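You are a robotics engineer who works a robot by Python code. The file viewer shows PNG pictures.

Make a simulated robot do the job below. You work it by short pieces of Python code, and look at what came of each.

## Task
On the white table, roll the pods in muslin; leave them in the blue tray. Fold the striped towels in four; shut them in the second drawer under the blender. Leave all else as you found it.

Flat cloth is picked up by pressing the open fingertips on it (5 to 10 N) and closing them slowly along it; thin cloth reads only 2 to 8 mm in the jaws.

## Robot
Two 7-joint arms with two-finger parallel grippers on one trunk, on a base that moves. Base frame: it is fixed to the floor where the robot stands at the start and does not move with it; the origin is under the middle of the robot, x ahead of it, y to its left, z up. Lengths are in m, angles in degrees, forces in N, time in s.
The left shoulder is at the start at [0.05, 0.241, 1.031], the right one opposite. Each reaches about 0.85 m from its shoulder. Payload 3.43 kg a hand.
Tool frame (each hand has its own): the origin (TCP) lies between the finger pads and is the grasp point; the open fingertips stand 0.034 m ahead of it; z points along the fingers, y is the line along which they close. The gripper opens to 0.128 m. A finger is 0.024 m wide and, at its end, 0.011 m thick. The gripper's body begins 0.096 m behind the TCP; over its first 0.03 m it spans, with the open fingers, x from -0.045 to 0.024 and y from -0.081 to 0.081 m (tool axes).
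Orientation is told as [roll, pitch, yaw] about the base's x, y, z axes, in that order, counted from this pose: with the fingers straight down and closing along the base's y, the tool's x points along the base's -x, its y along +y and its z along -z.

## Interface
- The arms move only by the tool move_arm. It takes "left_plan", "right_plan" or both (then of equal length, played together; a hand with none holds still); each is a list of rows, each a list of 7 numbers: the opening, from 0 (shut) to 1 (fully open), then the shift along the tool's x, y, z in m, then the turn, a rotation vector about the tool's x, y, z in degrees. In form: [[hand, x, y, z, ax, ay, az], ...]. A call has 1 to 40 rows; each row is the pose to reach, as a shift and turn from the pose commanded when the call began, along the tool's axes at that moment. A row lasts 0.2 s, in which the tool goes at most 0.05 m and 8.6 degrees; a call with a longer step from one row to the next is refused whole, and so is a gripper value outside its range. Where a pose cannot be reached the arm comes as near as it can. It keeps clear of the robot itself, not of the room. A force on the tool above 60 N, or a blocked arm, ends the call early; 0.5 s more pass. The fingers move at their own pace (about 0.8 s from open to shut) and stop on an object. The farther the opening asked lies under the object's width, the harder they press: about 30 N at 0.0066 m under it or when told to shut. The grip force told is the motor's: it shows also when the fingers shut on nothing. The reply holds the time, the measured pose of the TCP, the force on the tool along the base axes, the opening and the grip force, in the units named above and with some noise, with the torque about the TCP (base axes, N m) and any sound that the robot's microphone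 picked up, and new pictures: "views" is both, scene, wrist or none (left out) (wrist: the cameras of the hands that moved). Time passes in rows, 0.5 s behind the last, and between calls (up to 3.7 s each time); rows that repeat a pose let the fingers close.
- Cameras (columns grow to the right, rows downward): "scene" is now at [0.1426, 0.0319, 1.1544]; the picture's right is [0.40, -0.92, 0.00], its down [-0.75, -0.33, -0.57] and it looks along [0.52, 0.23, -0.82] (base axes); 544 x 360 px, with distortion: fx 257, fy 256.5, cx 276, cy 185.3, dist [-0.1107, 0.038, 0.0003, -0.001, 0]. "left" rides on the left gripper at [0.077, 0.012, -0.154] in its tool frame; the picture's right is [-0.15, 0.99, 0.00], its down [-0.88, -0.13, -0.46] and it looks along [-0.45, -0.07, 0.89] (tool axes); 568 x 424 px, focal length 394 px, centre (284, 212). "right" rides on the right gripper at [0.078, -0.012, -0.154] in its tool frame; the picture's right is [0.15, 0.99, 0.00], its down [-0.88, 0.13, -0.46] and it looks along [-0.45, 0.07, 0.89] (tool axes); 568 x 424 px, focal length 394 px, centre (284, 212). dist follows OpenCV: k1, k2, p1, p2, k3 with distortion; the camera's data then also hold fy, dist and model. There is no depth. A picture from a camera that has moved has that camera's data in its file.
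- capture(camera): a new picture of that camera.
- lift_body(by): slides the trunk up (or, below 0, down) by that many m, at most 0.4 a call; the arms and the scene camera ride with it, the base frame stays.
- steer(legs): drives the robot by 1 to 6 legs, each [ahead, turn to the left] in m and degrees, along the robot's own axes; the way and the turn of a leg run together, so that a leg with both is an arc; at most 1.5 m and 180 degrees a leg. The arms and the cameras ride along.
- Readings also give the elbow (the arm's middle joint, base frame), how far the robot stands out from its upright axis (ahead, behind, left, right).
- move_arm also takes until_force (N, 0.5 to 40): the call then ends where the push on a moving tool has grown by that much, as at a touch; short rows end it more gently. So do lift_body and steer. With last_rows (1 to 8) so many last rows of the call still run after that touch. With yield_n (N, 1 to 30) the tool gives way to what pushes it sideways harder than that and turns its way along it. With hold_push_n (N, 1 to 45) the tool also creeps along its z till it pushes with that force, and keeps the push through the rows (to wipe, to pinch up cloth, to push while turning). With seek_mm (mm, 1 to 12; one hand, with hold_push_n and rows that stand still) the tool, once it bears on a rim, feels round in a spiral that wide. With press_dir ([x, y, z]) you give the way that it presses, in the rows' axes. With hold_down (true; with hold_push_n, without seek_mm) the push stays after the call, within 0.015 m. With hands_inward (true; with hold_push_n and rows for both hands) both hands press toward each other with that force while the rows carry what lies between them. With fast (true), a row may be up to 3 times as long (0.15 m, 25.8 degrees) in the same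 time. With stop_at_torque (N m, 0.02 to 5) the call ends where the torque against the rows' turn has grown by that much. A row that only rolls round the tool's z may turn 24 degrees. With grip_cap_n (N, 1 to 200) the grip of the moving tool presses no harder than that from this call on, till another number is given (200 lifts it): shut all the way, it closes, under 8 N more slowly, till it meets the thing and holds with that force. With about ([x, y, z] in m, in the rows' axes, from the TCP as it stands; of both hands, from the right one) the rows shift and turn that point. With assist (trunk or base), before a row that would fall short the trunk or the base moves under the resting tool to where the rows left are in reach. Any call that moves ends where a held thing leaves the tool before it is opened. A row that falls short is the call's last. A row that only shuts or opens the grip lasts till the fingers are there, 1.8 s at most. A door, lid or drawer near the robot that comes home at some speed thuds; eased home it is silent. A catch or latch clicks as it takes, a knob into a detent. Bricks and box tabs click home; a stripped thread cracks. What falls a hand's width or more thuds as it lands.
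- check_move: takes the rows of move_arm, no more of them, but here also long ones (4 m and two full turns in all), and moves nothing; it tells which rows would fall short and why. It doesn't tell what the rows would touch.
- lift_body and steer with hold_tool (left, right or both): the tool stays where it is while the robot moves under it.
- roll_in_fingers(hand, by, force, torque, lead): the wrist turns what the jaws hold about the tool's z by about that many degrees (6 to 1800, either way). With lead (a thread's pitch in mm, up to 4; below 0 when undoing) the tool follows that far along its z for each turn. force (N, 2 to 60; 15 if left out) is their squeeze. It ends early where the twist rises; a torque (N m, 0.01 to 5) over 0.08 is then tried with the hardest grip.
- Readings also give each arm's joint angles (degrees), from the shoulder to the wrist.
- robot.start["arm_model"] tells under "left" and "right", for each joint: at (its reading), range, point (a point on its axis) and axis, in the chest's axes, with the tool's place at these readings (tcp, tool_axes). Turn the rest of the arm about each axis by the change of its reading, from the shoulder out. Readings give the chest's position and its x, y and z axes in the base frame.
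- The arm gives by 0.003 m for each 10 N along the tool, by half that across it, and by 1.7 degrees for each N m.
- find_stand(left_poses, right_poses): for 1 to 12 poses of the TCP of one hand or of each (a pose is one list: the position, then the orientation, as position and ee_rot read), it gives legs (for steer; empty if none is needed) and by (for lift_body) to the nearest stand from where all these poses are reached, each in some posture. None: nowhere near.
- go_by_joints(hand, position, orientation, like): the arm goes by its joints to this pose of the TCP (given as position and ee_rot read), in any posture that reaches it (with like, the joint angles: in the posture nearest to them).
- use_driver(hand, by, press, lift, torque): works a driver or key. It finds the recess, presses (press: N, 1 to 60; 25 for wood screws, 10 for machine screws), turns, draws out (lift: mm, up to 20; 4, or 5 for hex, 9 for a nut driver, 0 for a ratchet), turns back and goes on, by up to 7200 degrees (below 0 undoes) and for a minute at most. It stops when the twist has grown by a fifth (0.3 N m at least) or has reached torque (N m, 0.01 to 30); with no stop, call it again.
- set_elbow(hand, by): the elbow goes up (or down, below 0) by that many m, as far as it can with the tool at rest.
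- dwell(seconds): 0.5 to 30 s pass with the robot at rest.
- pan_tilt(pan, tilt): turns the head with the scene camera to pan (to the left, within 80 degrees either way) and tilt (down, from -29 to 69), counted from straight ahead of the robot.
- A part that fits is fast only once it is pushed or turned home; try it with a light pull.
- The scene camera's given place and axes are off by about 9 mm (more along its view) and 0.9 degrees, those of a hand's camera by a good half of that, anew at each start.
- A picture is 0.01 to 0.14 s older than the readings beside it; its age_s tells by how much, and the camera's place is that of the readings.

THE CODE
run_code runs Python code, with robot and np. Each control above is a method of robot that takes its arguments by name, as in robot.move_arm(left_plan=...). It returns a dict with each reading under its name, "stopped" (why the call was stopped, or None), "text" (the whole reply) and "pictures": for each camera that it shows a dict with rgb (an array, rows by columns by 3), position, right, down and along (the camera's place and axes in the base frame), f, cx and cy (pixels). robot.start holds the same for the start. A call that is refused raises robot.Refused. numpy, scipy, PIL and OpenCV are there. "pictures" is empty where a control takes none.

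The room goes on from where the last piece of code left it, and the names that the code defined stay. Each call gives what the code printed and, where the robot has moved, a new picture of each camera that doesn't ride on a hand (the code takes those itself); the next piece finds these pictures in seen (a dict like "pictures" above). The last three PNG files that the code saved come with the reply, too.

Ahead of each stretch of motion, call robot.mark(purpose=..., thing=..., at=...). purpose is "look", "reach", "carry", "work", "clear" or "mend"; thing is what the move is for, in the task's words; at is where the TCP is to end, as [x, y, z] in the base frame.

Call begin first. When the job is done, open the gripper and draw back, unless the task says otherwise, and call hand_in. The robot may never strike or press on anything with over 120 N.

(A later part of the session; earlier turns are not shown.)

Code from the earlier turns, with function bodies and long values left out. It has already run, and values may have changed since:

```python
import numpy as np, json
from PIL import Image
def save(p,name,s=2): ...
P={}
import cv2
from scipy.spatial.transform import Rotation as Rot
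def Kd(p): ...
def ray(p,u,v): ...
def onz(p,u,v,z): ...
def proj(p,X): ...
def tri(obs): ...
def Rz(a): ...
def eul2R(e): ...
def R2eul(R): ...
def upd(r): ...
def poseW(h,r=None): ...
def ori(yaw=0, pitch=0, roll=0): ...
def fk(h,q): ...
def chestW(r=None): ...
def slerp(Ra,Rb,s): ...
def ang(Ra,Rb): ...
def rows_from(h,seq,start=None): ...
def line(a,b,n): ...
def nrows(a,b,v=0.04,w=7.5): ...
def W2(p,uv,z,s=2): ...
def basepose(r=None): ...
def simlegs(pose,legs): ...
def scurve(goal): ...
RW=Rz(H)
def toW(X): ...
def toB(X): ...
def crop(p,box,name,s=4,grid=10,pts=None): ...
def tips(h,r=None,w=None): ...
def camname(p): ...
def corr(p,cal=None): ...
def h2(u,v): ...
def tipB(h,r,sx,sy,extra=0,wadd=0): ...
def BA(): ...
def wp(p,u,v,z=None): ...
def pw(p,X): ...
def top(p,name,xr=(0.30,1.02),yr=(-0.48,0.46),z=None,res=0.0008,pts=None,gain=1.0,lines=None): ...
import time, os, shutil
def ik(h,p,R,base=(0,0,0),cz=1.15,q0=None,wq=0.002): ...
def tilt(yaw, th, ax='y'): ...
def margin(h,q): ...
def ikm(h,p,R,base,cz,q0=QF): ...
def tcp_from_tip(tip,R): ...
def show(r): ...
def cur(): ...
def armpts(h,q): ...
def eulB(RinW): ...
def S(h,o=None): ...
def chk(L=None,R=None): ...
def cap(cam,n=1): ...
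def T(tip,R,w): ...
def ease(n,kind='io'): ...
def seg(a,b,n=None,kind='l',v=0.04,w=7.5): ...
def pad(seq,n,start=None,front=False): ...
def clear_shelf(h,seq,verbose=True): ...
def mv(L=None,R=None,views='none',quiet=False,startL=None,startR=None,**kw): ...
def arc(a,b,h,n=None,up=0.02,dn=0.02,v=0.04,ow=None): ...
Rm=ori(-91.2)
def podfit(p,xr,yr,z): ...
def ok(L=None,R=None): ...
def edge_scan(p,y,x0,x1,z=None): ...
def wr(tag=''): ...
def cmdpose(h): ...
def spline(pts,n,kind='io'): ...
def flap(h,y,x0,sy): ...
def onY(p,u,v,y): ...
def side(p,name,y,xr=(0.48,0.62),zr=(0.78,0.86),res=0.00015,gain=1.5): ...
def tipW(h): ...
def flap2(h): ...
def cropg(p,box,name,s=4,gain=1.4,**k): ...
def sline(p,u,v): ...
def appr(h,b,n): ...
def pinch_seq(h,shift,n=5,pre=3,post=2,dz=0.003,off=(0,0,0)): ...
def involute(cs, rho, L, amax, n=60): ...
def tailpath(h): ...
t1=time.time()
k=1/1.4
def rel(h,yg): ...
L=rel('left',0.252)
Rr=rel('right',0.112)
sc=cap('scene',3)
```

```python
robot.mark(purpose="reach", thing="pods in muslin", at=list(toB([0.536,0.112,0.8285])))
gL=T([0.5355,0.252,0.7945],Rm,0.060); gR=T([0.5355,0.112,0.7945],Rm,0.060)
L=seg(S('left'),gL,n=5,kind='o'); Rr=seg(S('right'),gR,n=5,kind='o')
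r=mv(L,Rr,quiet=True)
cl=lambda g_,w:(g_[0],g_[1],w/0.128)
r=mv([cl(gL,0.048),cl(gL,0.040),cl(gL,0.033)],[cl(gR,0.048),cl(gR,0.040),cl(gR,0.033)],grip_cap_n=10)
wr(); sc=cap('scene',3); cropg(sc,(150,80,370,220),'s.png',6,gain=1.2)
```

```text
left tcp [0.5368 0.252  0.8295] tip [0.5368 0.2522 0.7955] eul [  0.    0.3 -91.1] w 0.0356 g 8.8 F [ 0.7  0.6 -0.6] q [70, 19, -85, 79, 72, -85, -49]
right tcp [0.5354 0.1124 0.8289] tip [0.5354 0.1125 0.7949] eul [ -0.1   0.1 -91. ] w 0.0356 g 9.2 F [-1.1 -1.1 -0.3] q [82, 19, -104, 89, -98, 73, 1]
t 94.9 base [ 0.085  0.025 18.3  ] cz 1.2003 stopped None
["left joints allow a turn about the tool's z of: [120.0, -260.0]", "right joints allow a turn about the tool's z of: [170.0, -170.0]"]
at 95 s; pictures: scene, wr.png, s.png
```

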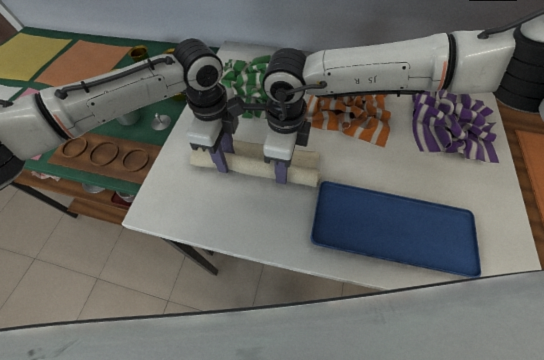

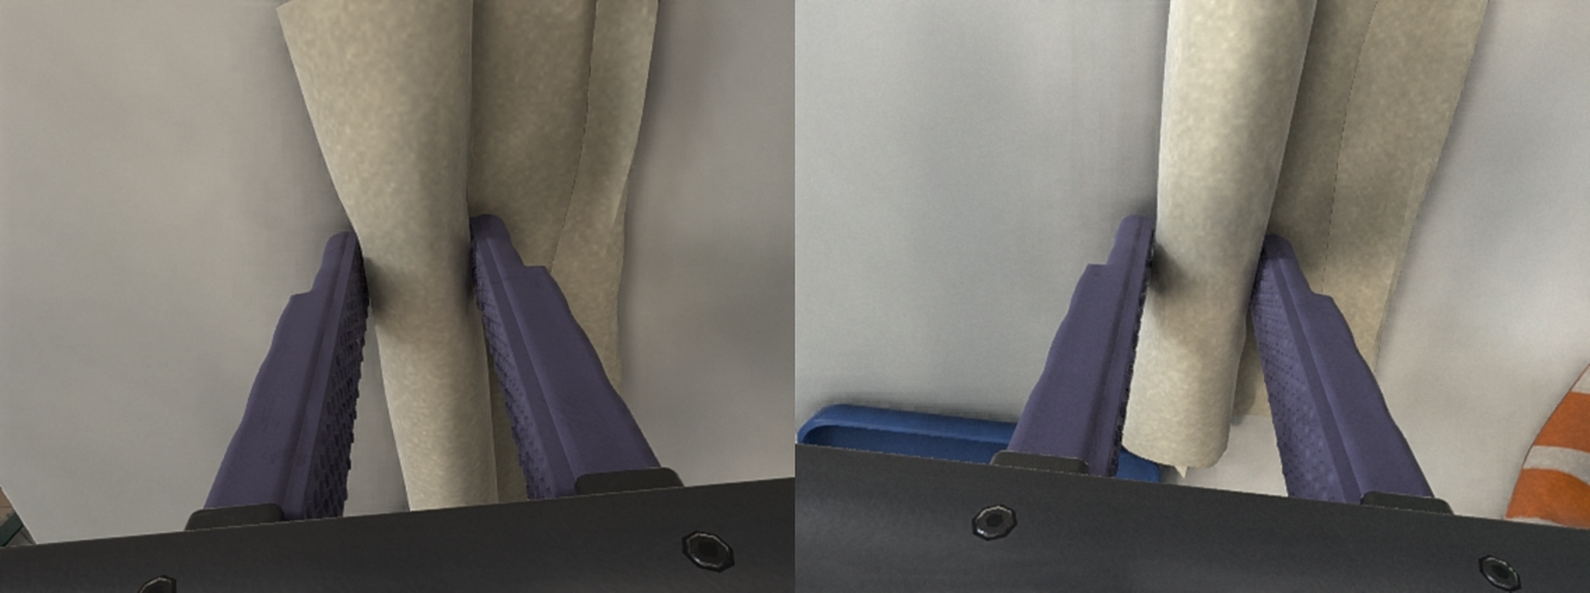

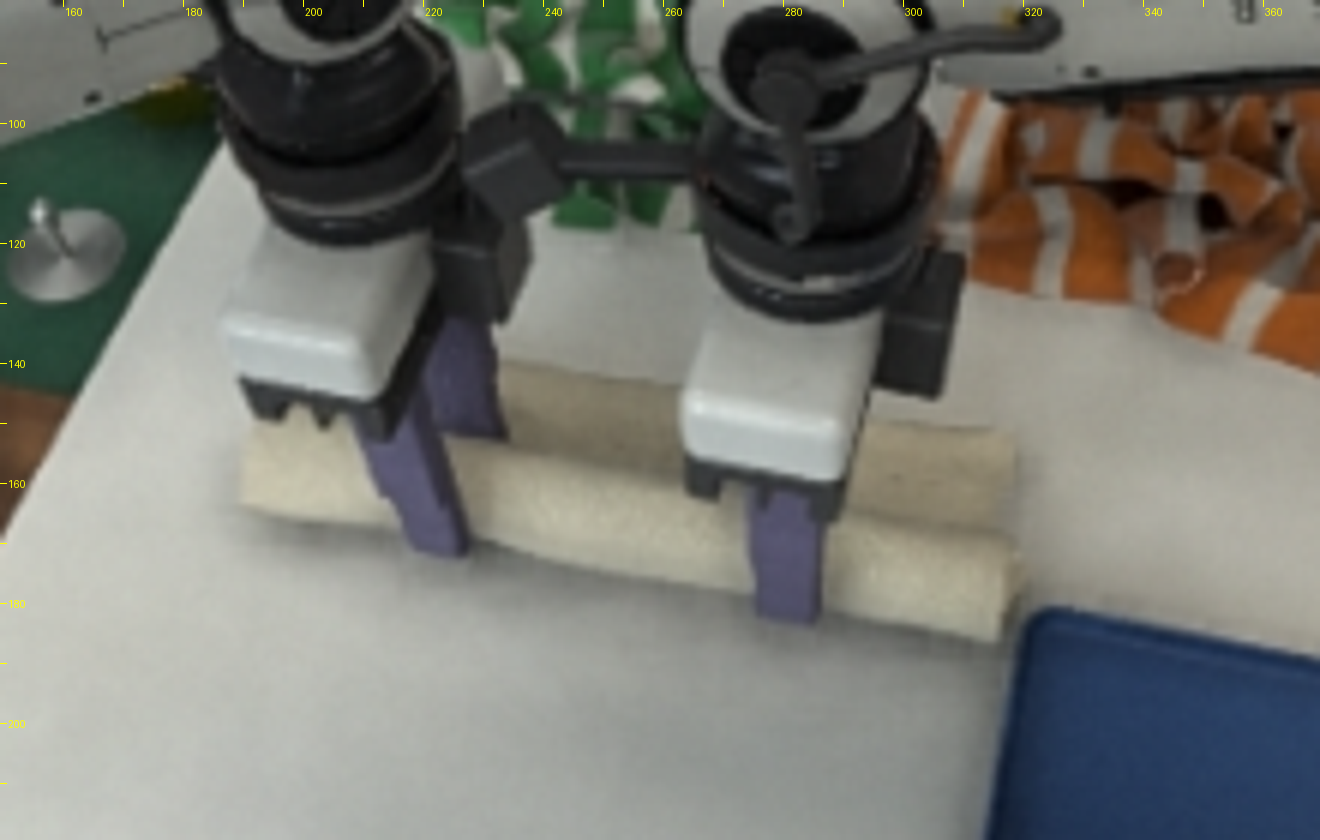

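```python
robot.mark(purpose="carry", thing="pods in muslin", at=list(toB([0.48,-0.22,0.832])))
WG=0.033/0.128
def lift2(h,d,n):
    a=S(h,WG); m=(a[0]+[d[0]*0.1,d[1]*0.1,d[2]*0.3],a[1],WG); b=(a[0]+np.array(d),a[1],WG)
    return seg(a,m,n=3)+seg(m,b,n=n-3,kind='o')
L=lift2('left',[-0.03,0,0.10],7);Rr=lift2('right',[-0.03,0,0.10],7)
ok(L,Rr); r=mv(L,Rr)
wr(); sc=cap('scene',3); cropg(sc,(130,60,370,220),'s.png',5,gain=1.2)
```

```text
left tcp [0.5057 0.2527 0.9286] tip [0.5057 0.2529 0.8946] eul [  0.    0.3 -91.1] w 0.0333 g 1.2 F [ 1.7 -0.3 -0.3] q [77, 25, -79, 93, 78, -96, -42]
right tcp [0.506  0.113  0.9284] tip [0.5058 0.1129 0.8944] eul [ -0.3  -0.2 -91.3] w 0.0333 g 1.9 F [-0.   0.9 -2.9] q [91, 21, -98, 99, -90, 83, 8]
t 96.7 base [ 0.085  0.025 18.3  ] cz 1.2003 stopped None
["left joints allow a turn about the tool's z of: [130.0, -220.0]", "right joints allow a turn about the tool's z of: [160.0, -180.0]"]
at 98 s; pictures: scene, wr.png, s.png
```

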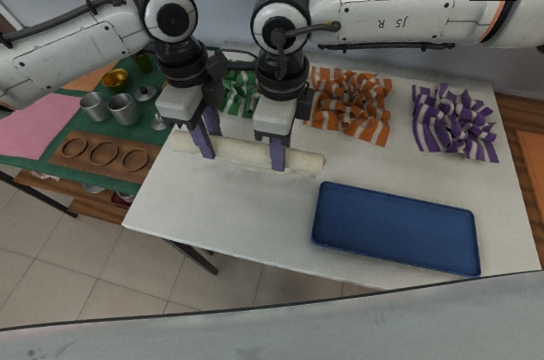

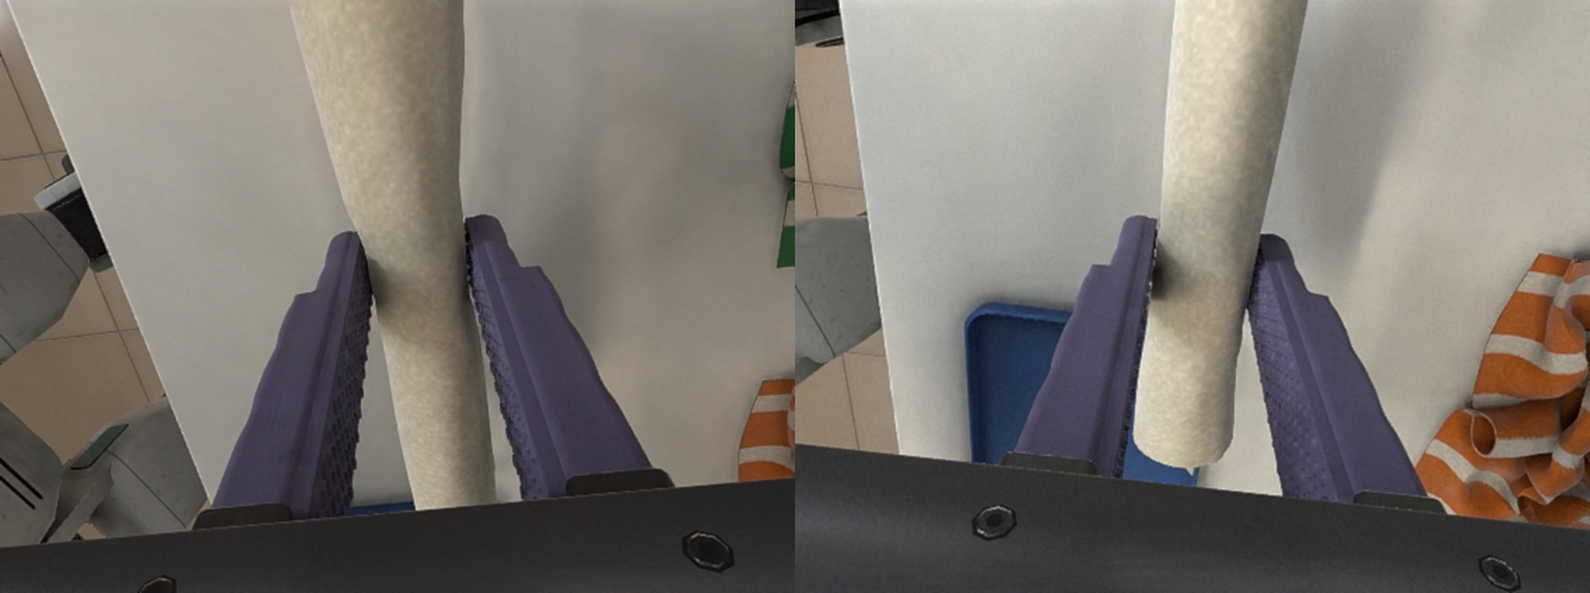

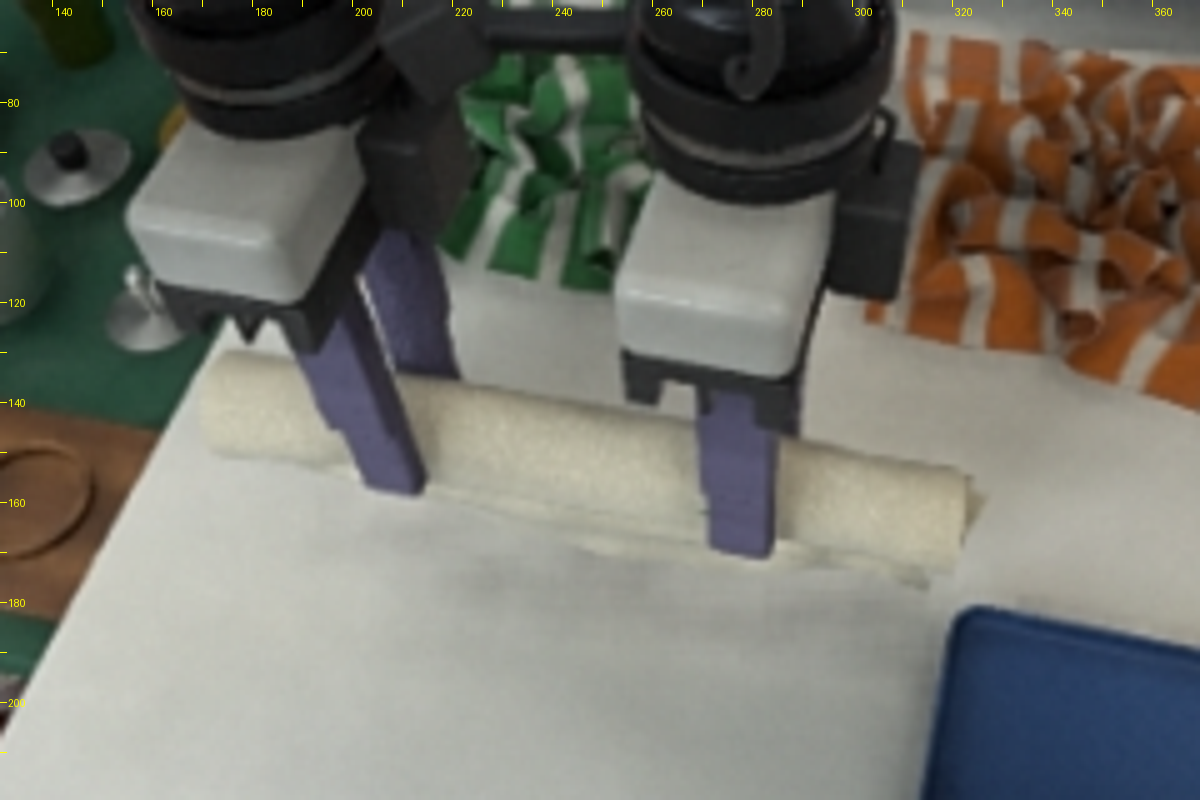

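```python
r=mv([S('left',0)],[S('right',0)],grip_cap_n=10)
def onX(p,u,v,x):
    o,w=ray(corr(p),u,v); o=toW(o); w=w@RW; return o+w*(x-o[0])/w[0]
wr(); sc=cap('scene',4); cropg(sc,(160,120,340,190),'s.png',8,gain=1.3)
for uv in [(250,170),(290,173),(315,177),(200,155.5)]: print(onX(sc,*uv,0.522))
```

```text
left tcp [0.5062 0.2524 0.9287] tip [0.5062 0.2526 0.8947] eul [  0.    0.3 -91.1] w 0.0244 g 0.1 F [ 1.   0.6 -0.3] q [77, 25, -79, 93, 78, -96, -42]
right tcp [0.506  0.113  0.9284] tip [0.5058 0.1129 0.8944] eul [ -0.3  -0.2 -91.3] w 0.0244 g 0.0 F [ 0.7 -0.5 -2. ] q [91, 21, -98, 99, -90, 83, 8]
t 98.8 base [ 0.085  0.025 18.3  ] cz 1.2003 stopped stopped in row 1 (right hand): the held thing left the tool; the commanded pose is now the measured one
["left joints allow a turn about the tool's z of: [130.0, -220.0]", "right joints allow a turn about the tool's z of: [160.0, -180.0]", 'heard: thud, thud', 'stopped in row 1 (right hand): the held thing left the tool; the commanded pose is now the measured one']
[0.522  0.19   0.8009]
[0.522  0.0963 0.8202]
[0.522  0.0406 0.8228]
[0.522  0.3076 0.8251]
at 100 s; pictures: scene, wr.png, s.png
```

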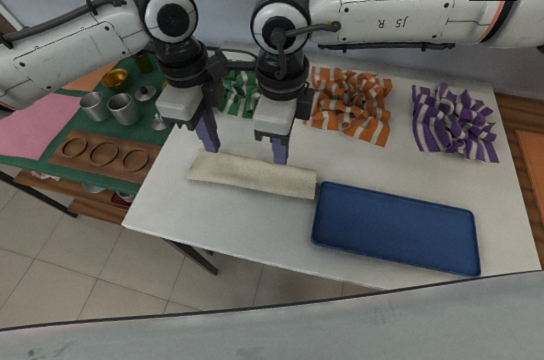

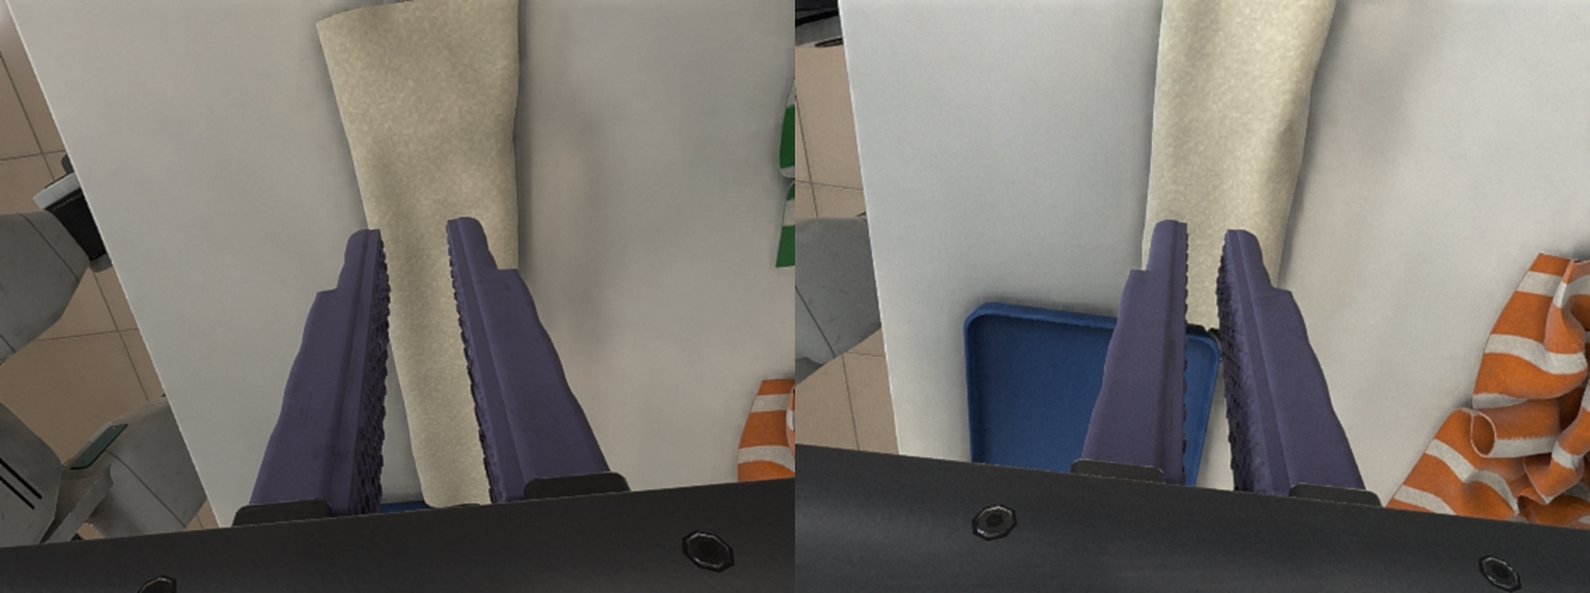

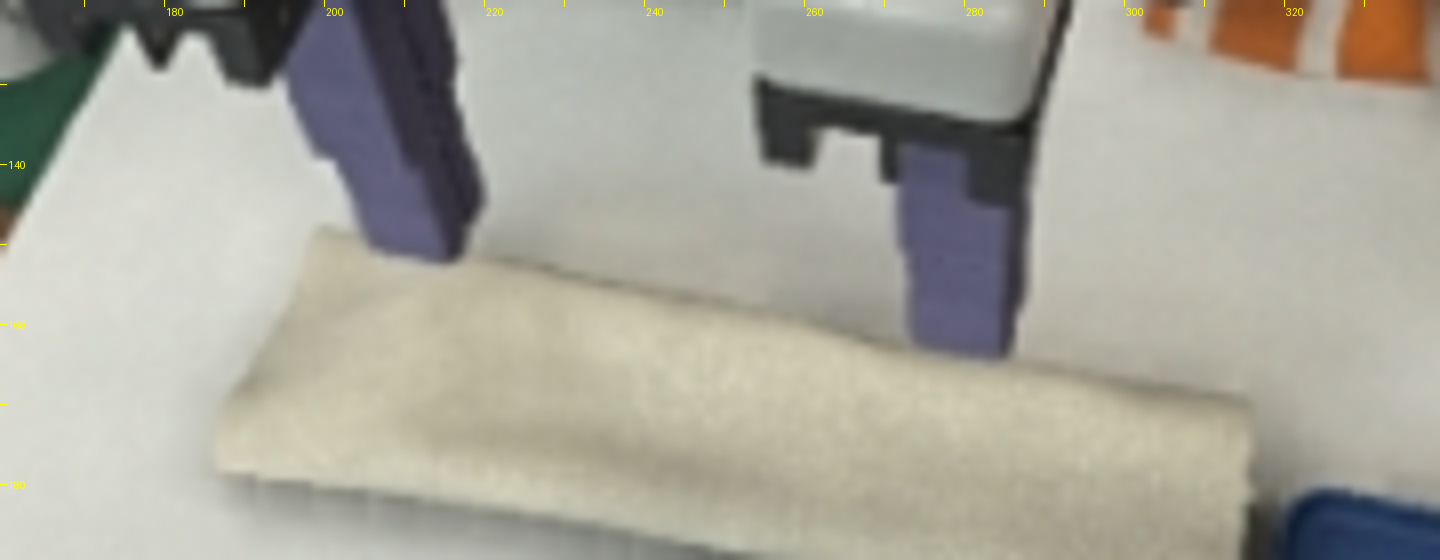

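```python
top(sc,'t.png',xr=(0.42,0.62),yr=(-0.02,0.38),z=0.80,res=0.0003,gain=1.4)
P['l']=cap('left',3);P['r']=cap('right',3)
cropg(P['l'],(200,0,420,380),'a.png',3)
cropg(P['r'],(220,0,420,280),'b.png',4)
```

```text
at 100 s; pictures: t.png, a.png, b.png
```

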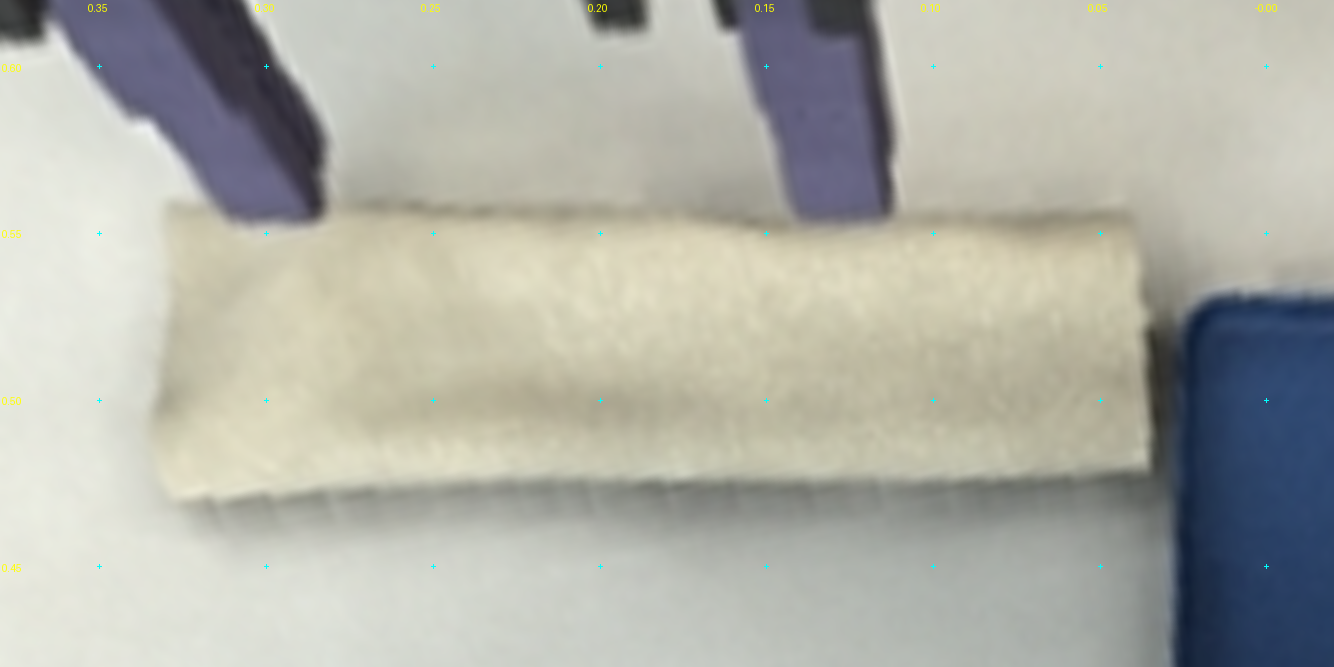

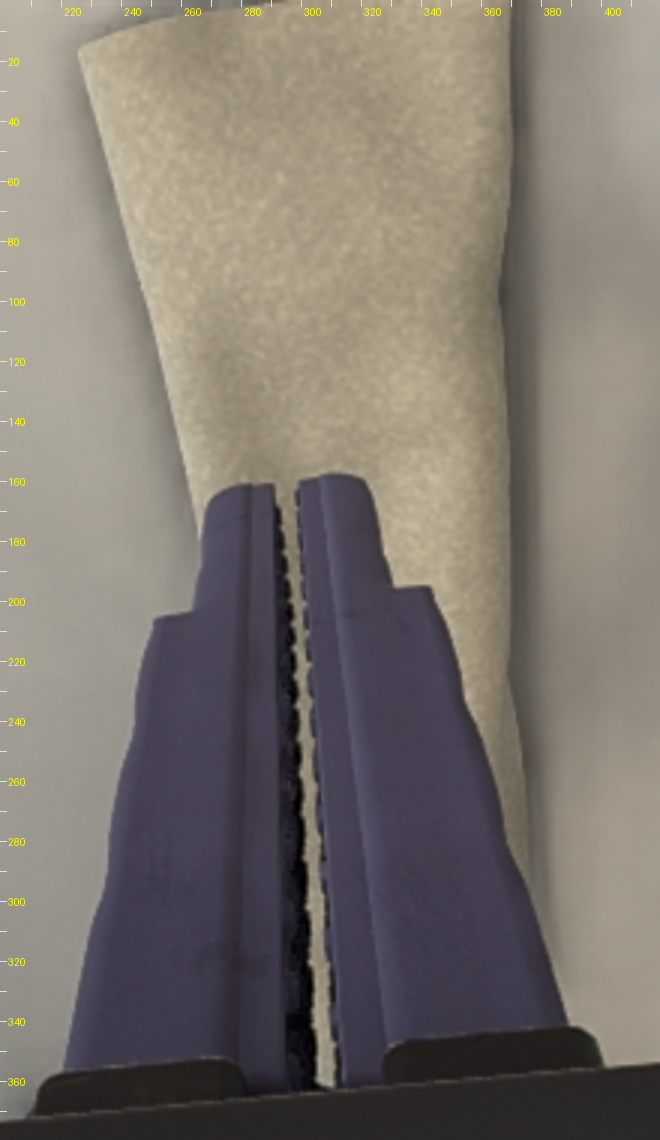

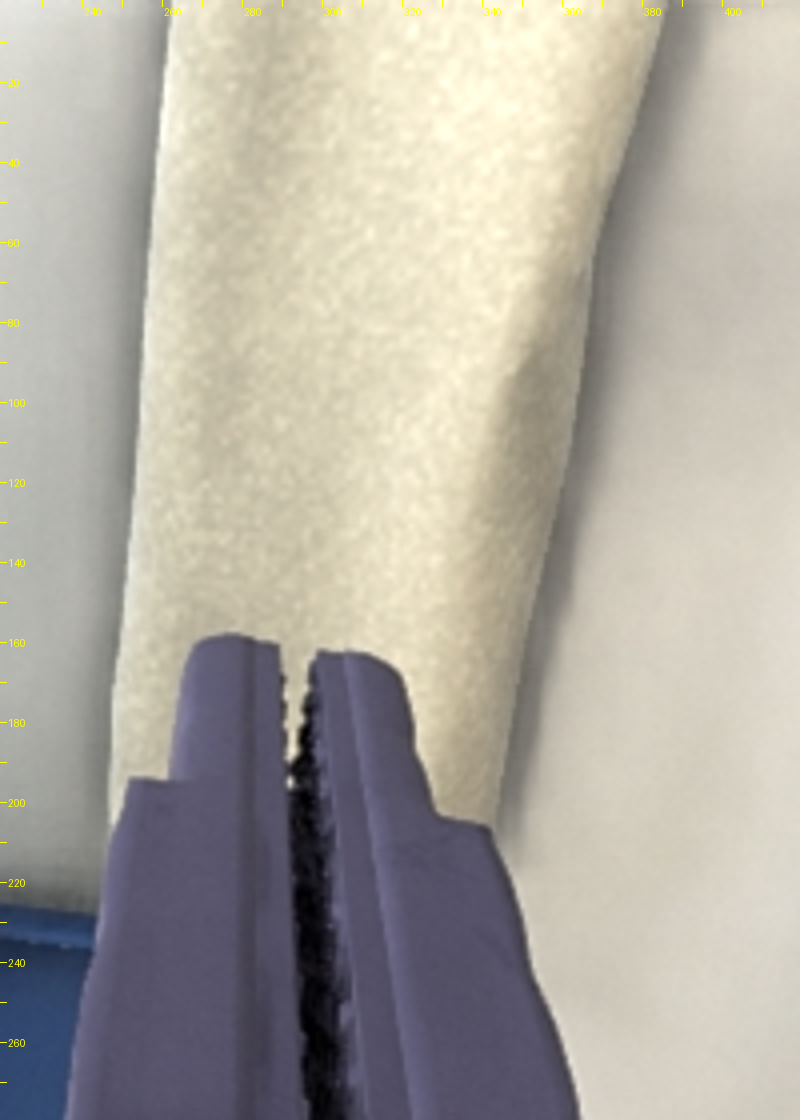

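```python
def rollx(R,a): return Rot.from_euler('x',a,degrees=True).as_matrix()@R
Rl=rollx(Rm,-42); print(Rl[:,2])
b=T([0.508,0.352,0.835],Rl,0.105)
print(b[0]+Rl@np.array([0.077,0.012,-0.154]))
robot.mark(purpose="mend", thing="pods in muslin", at=list(toB(b[0])))
L=seg(S('left'),b,kind='io'); ok(L=L); r=mv(L=L)
P['l']=cap('left',3); cropg(P['l'],(130,130,460,330),'a.png',4)
```

```text
[ 0.     -0.6691 -0.7431]
[0.5216 0.5348 0.9234]
left tcp [0.508  0.3748 0.8601] tip [0.508  0.3519 0.8349] eul [  1.2 -42.2 -91.8] w 0.1046 g 0.1 F [0.4 0.1 1.3] q [58, 39, -62, 61, 108, -86, -96]
right tcp [0.5061 0.1131 0.9284] tip [0.5059 0.113  0.8944] eul [ -0.3  -0.2 -91.3] w 0.0 g 24.2 F [ 0.8 -0.5 -1.8] q [91, 21, -98, 99, -90, 83, 8]
t 102.0 base [ 0.085  0.025 18.3  ] cz 1.2003 stopped None
["left joints allow a turn about the tool's z of: [70.0, -270.0]"]
at 102 s; pictures: scene, a.png
```

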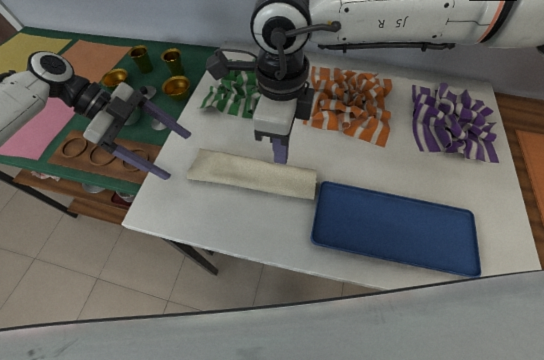

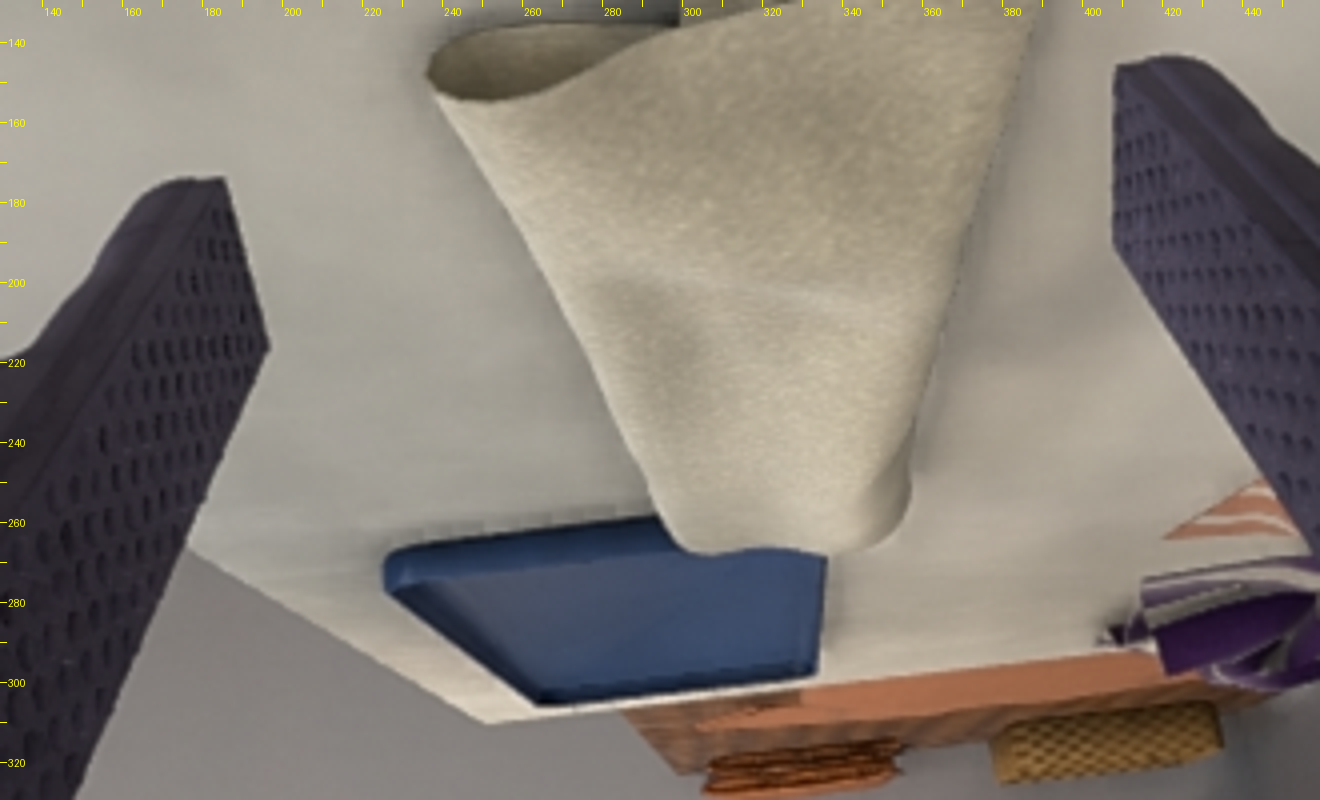

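```python
def upr(p,box,name,s=6,gain=1.6,gam=0.8):
    im=np.clip(p['rgb']*gain/255,0,1)**gam*255
    I=Image.fromarray(im.astype(np.uint8)).crop(box); I.resize((I.width*s,I.height*s),Image.BICUBIC).rotate(180).save(name)
P['l']=cap('left',6)
upr(P['l'],(215,90,410,190),'a.png',7)
side(P['l'],'b.png',0.328,xr=(0.45,0.59),zr=(0.775,0.835),res=0.0001,gain=1.7)
```

```text
at 102 s; pictures: a.png, b.png
```

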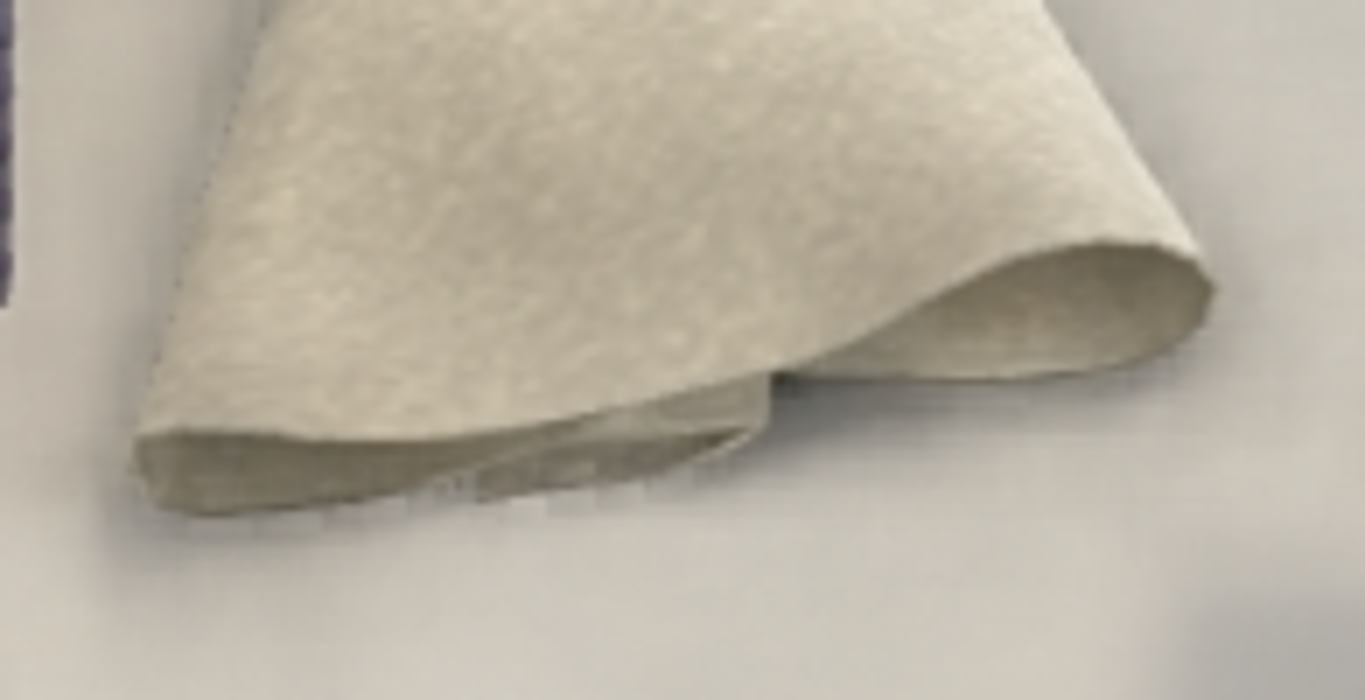

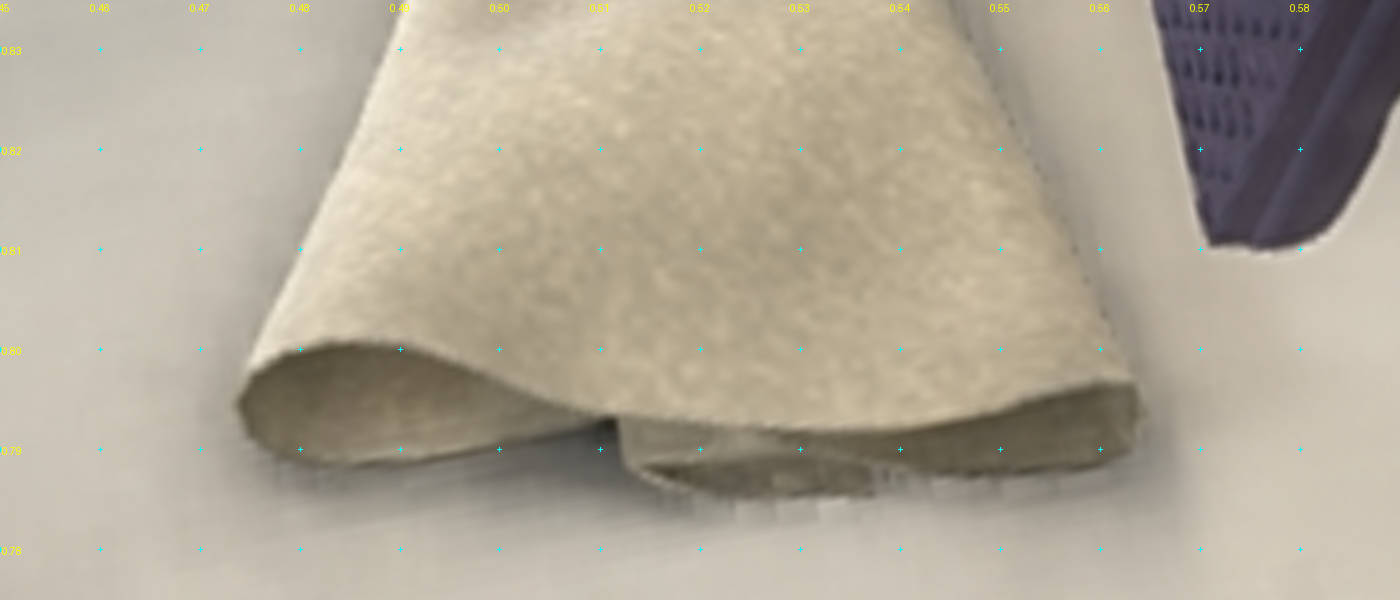

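```python
def enh(name):
    im=cv2.imread(name); g_=cv2.cvtColor(im,cv2.COLOR_BGR2GRAY); g_=cv2.GaussianBlur(g_,(0,0),4)
    cl=cv2.createCLAHE(4.0,(3,3)).apply(g_); out=cv2.cvtColor(cl,cv2.COLOR_GRAY2BGR)
    m=(im[...,0]<60)&(im[...,1]>200)|((im[...,2]<60)&(im[...,1]>200)); out[m]=im[m]; cv2.imwrite(name,out)
side(P['l'],'a.png',0.275,xr=(0.45,0.59),zr=(0.775,0.865),res=0.00012,gain=1.5); enh('a.png')
P['r']=cap('right',6); top(P['r'],'b.png',xr=(0.45,0.59),yr=(0.0,0.25),z=0.808,res=0.0002,gain=1.1); enh('b.png')
sc=cap('scene',10); top(sc,'t.png',xr=(0.44,0.59),yr=(0.0,0.36),z=0.808,res=0.0003,gain=1.2); enh('t.png')
```

```text
at 102 s; pictures: a.png, b.png, t.png
```

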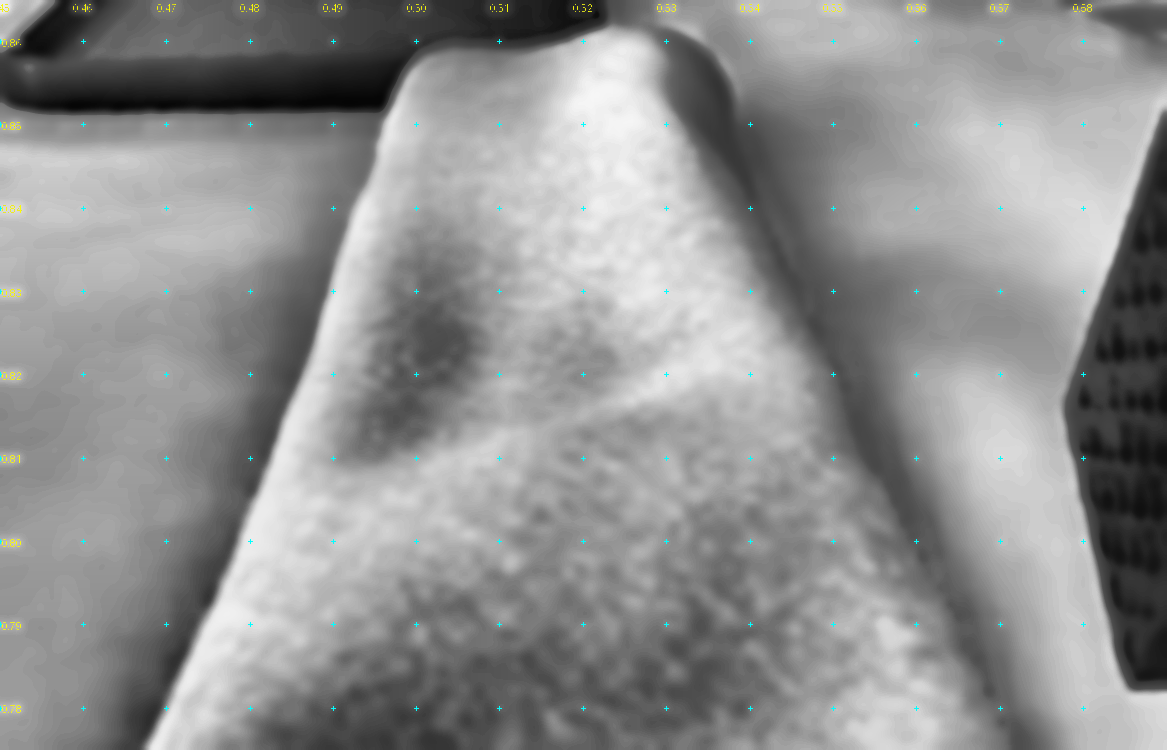

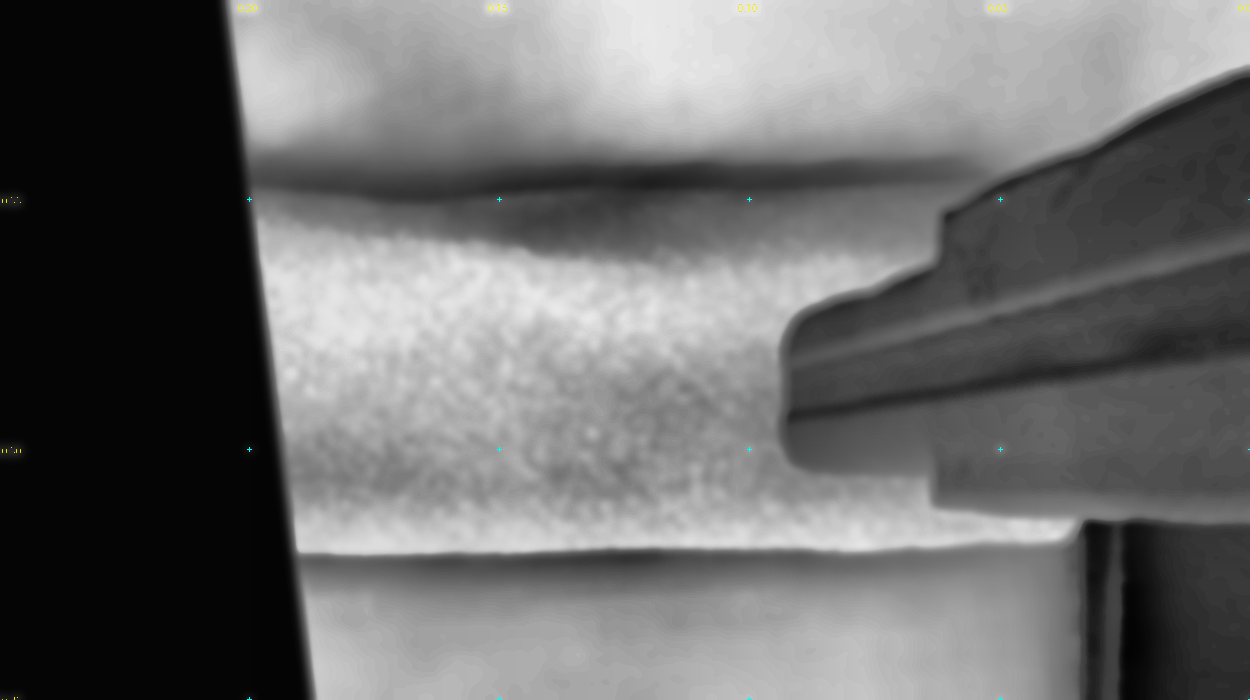

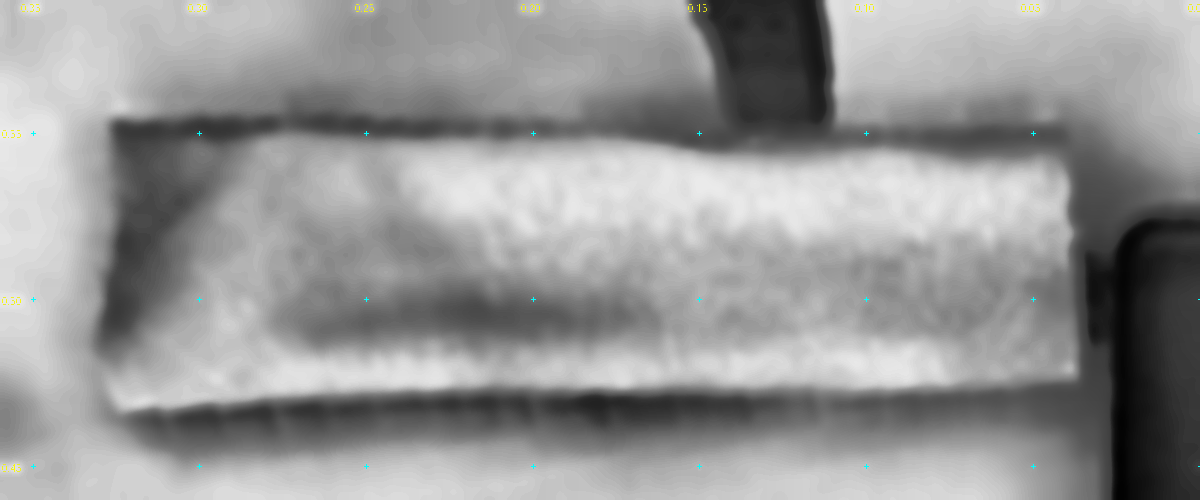

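```python
robot.mark(purpose="mend", thing="pods in muslin", at=list(toB([0.485,0.058,0.826])))
bL=T([0.4835,0.308,0.7965],Rm,0.030); bR=T([0.4865,0.058,0.7965],Rm,0.028)
up=lambda b,h:(b[0]+[0,0,h],b[1],b[2])
L=seg(S('left'),up(bL,0.03),n=7)+seg(up(bL,0.03),bL,n=3,kind='o')
Rr=seg(S('right',0),up(bR,0.03),n=7)+seg(up(bR,0.03),bR,n=3,kind='o')
ok(L,Rr); r=mv(L,Rr,grip_cap_n=200)
wr()
```

```text
left tcp [0.4836 0.3081 0.8303] tip [0.4835 0.3083 0.7963] eul [ -0.2   0.3 -91. ] w 0.0294 g 0.0 F [-0.4  1.7  0.6] q [66, 33, -82, 94, 70, -87, -49]
right tcp [0.4864 0.0578 0.8302] tip [0.4863 0.0576 0.7962] eul [ -0.2  -0.2 -91.3] w 0.0281 g 0.1 F [1.1 0.7 1.1] q [82, 29, -105, 107, -103, 74, 10]
t 104.3 base [ 0.085  0.025 18.3  ] cz 1.2001 stopped None
["left joints allow a turn about the tool's z of: [120.0, -240.0]", "right joints allow a turn about the tool's z of: [180.0, -180.0]"]
at 104 s; pictures: scene, wr.png
```

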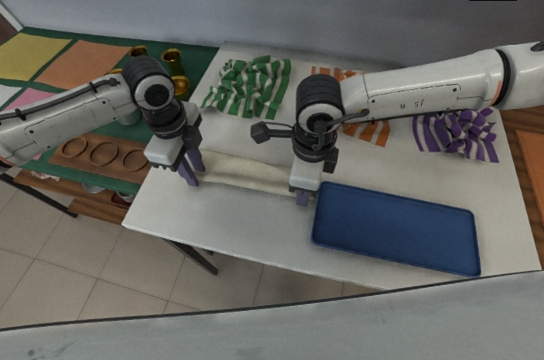

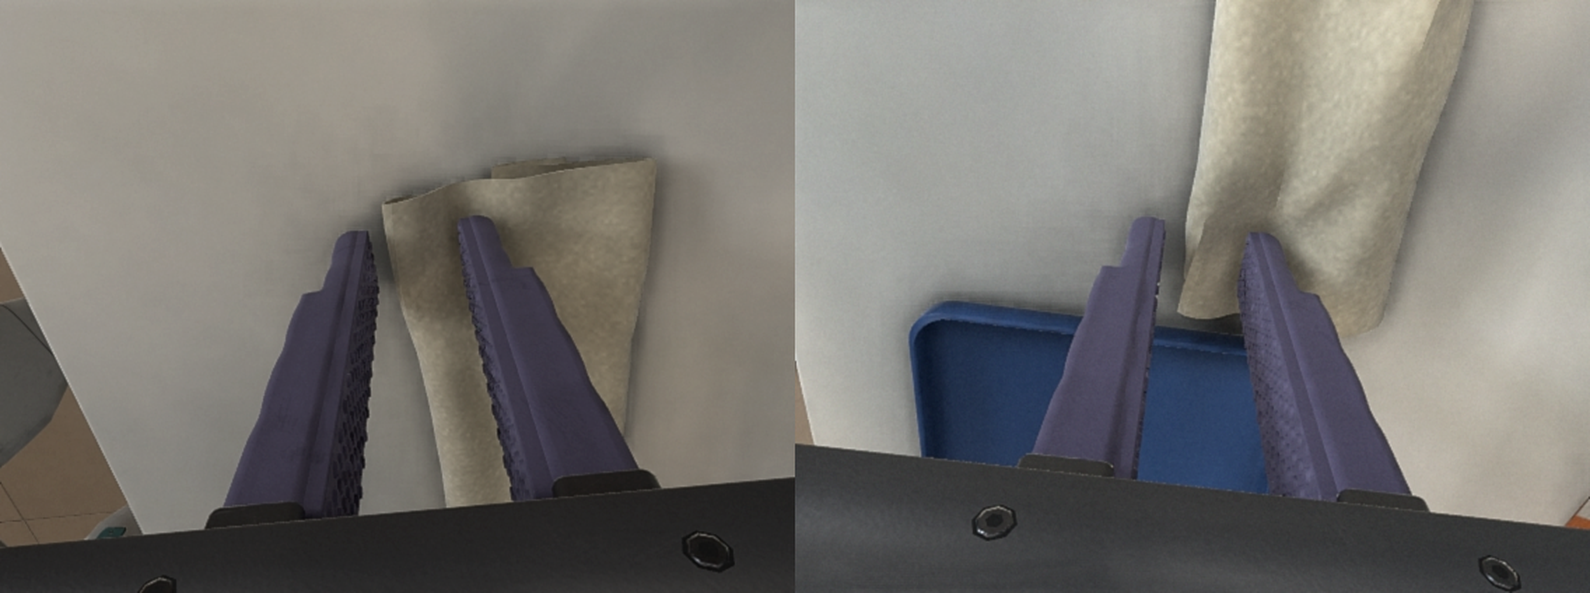

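```python
L=pinch_seq('left',[0.012,0,0],dz=0.004,n=4,post=3); Rr=pinch_seq('right',[0.011,0,0],dz=0.004,n=4,post=3)
r=mv(L,Rr,hold_push_n=5)
wr()
```

```text
left tcp [0.4952 0.3074 0.8262] tip [0.4954 0.3074 0.7922] eul [  0.3   0.  -91. ] w 0.002 g 30.0 F [-1.6  0.1  6.4] q [66, 32, -81, 90, 69, -86, -51]
right tcp [0.497  0.0582 0.826 ] tip [0.4971 0.0581 0.792 ] eul [  0.2  -0.1 -91.3] w 0.0026 g 19.6 F [-2.4  0.9  5.4] q [81, 28, -105, 105, -103, 74, 9]
t 106.7 base [ 0.085  0.025 18.3  ] cz 1.2001 stopped None
["left joints allow a turn about the tool's z of: [120.0, -250.0]", "right joints allow a turn about the tool's z of: [170.0, -180.0]"]
at 108 s; pictures: scene, wr.png
```

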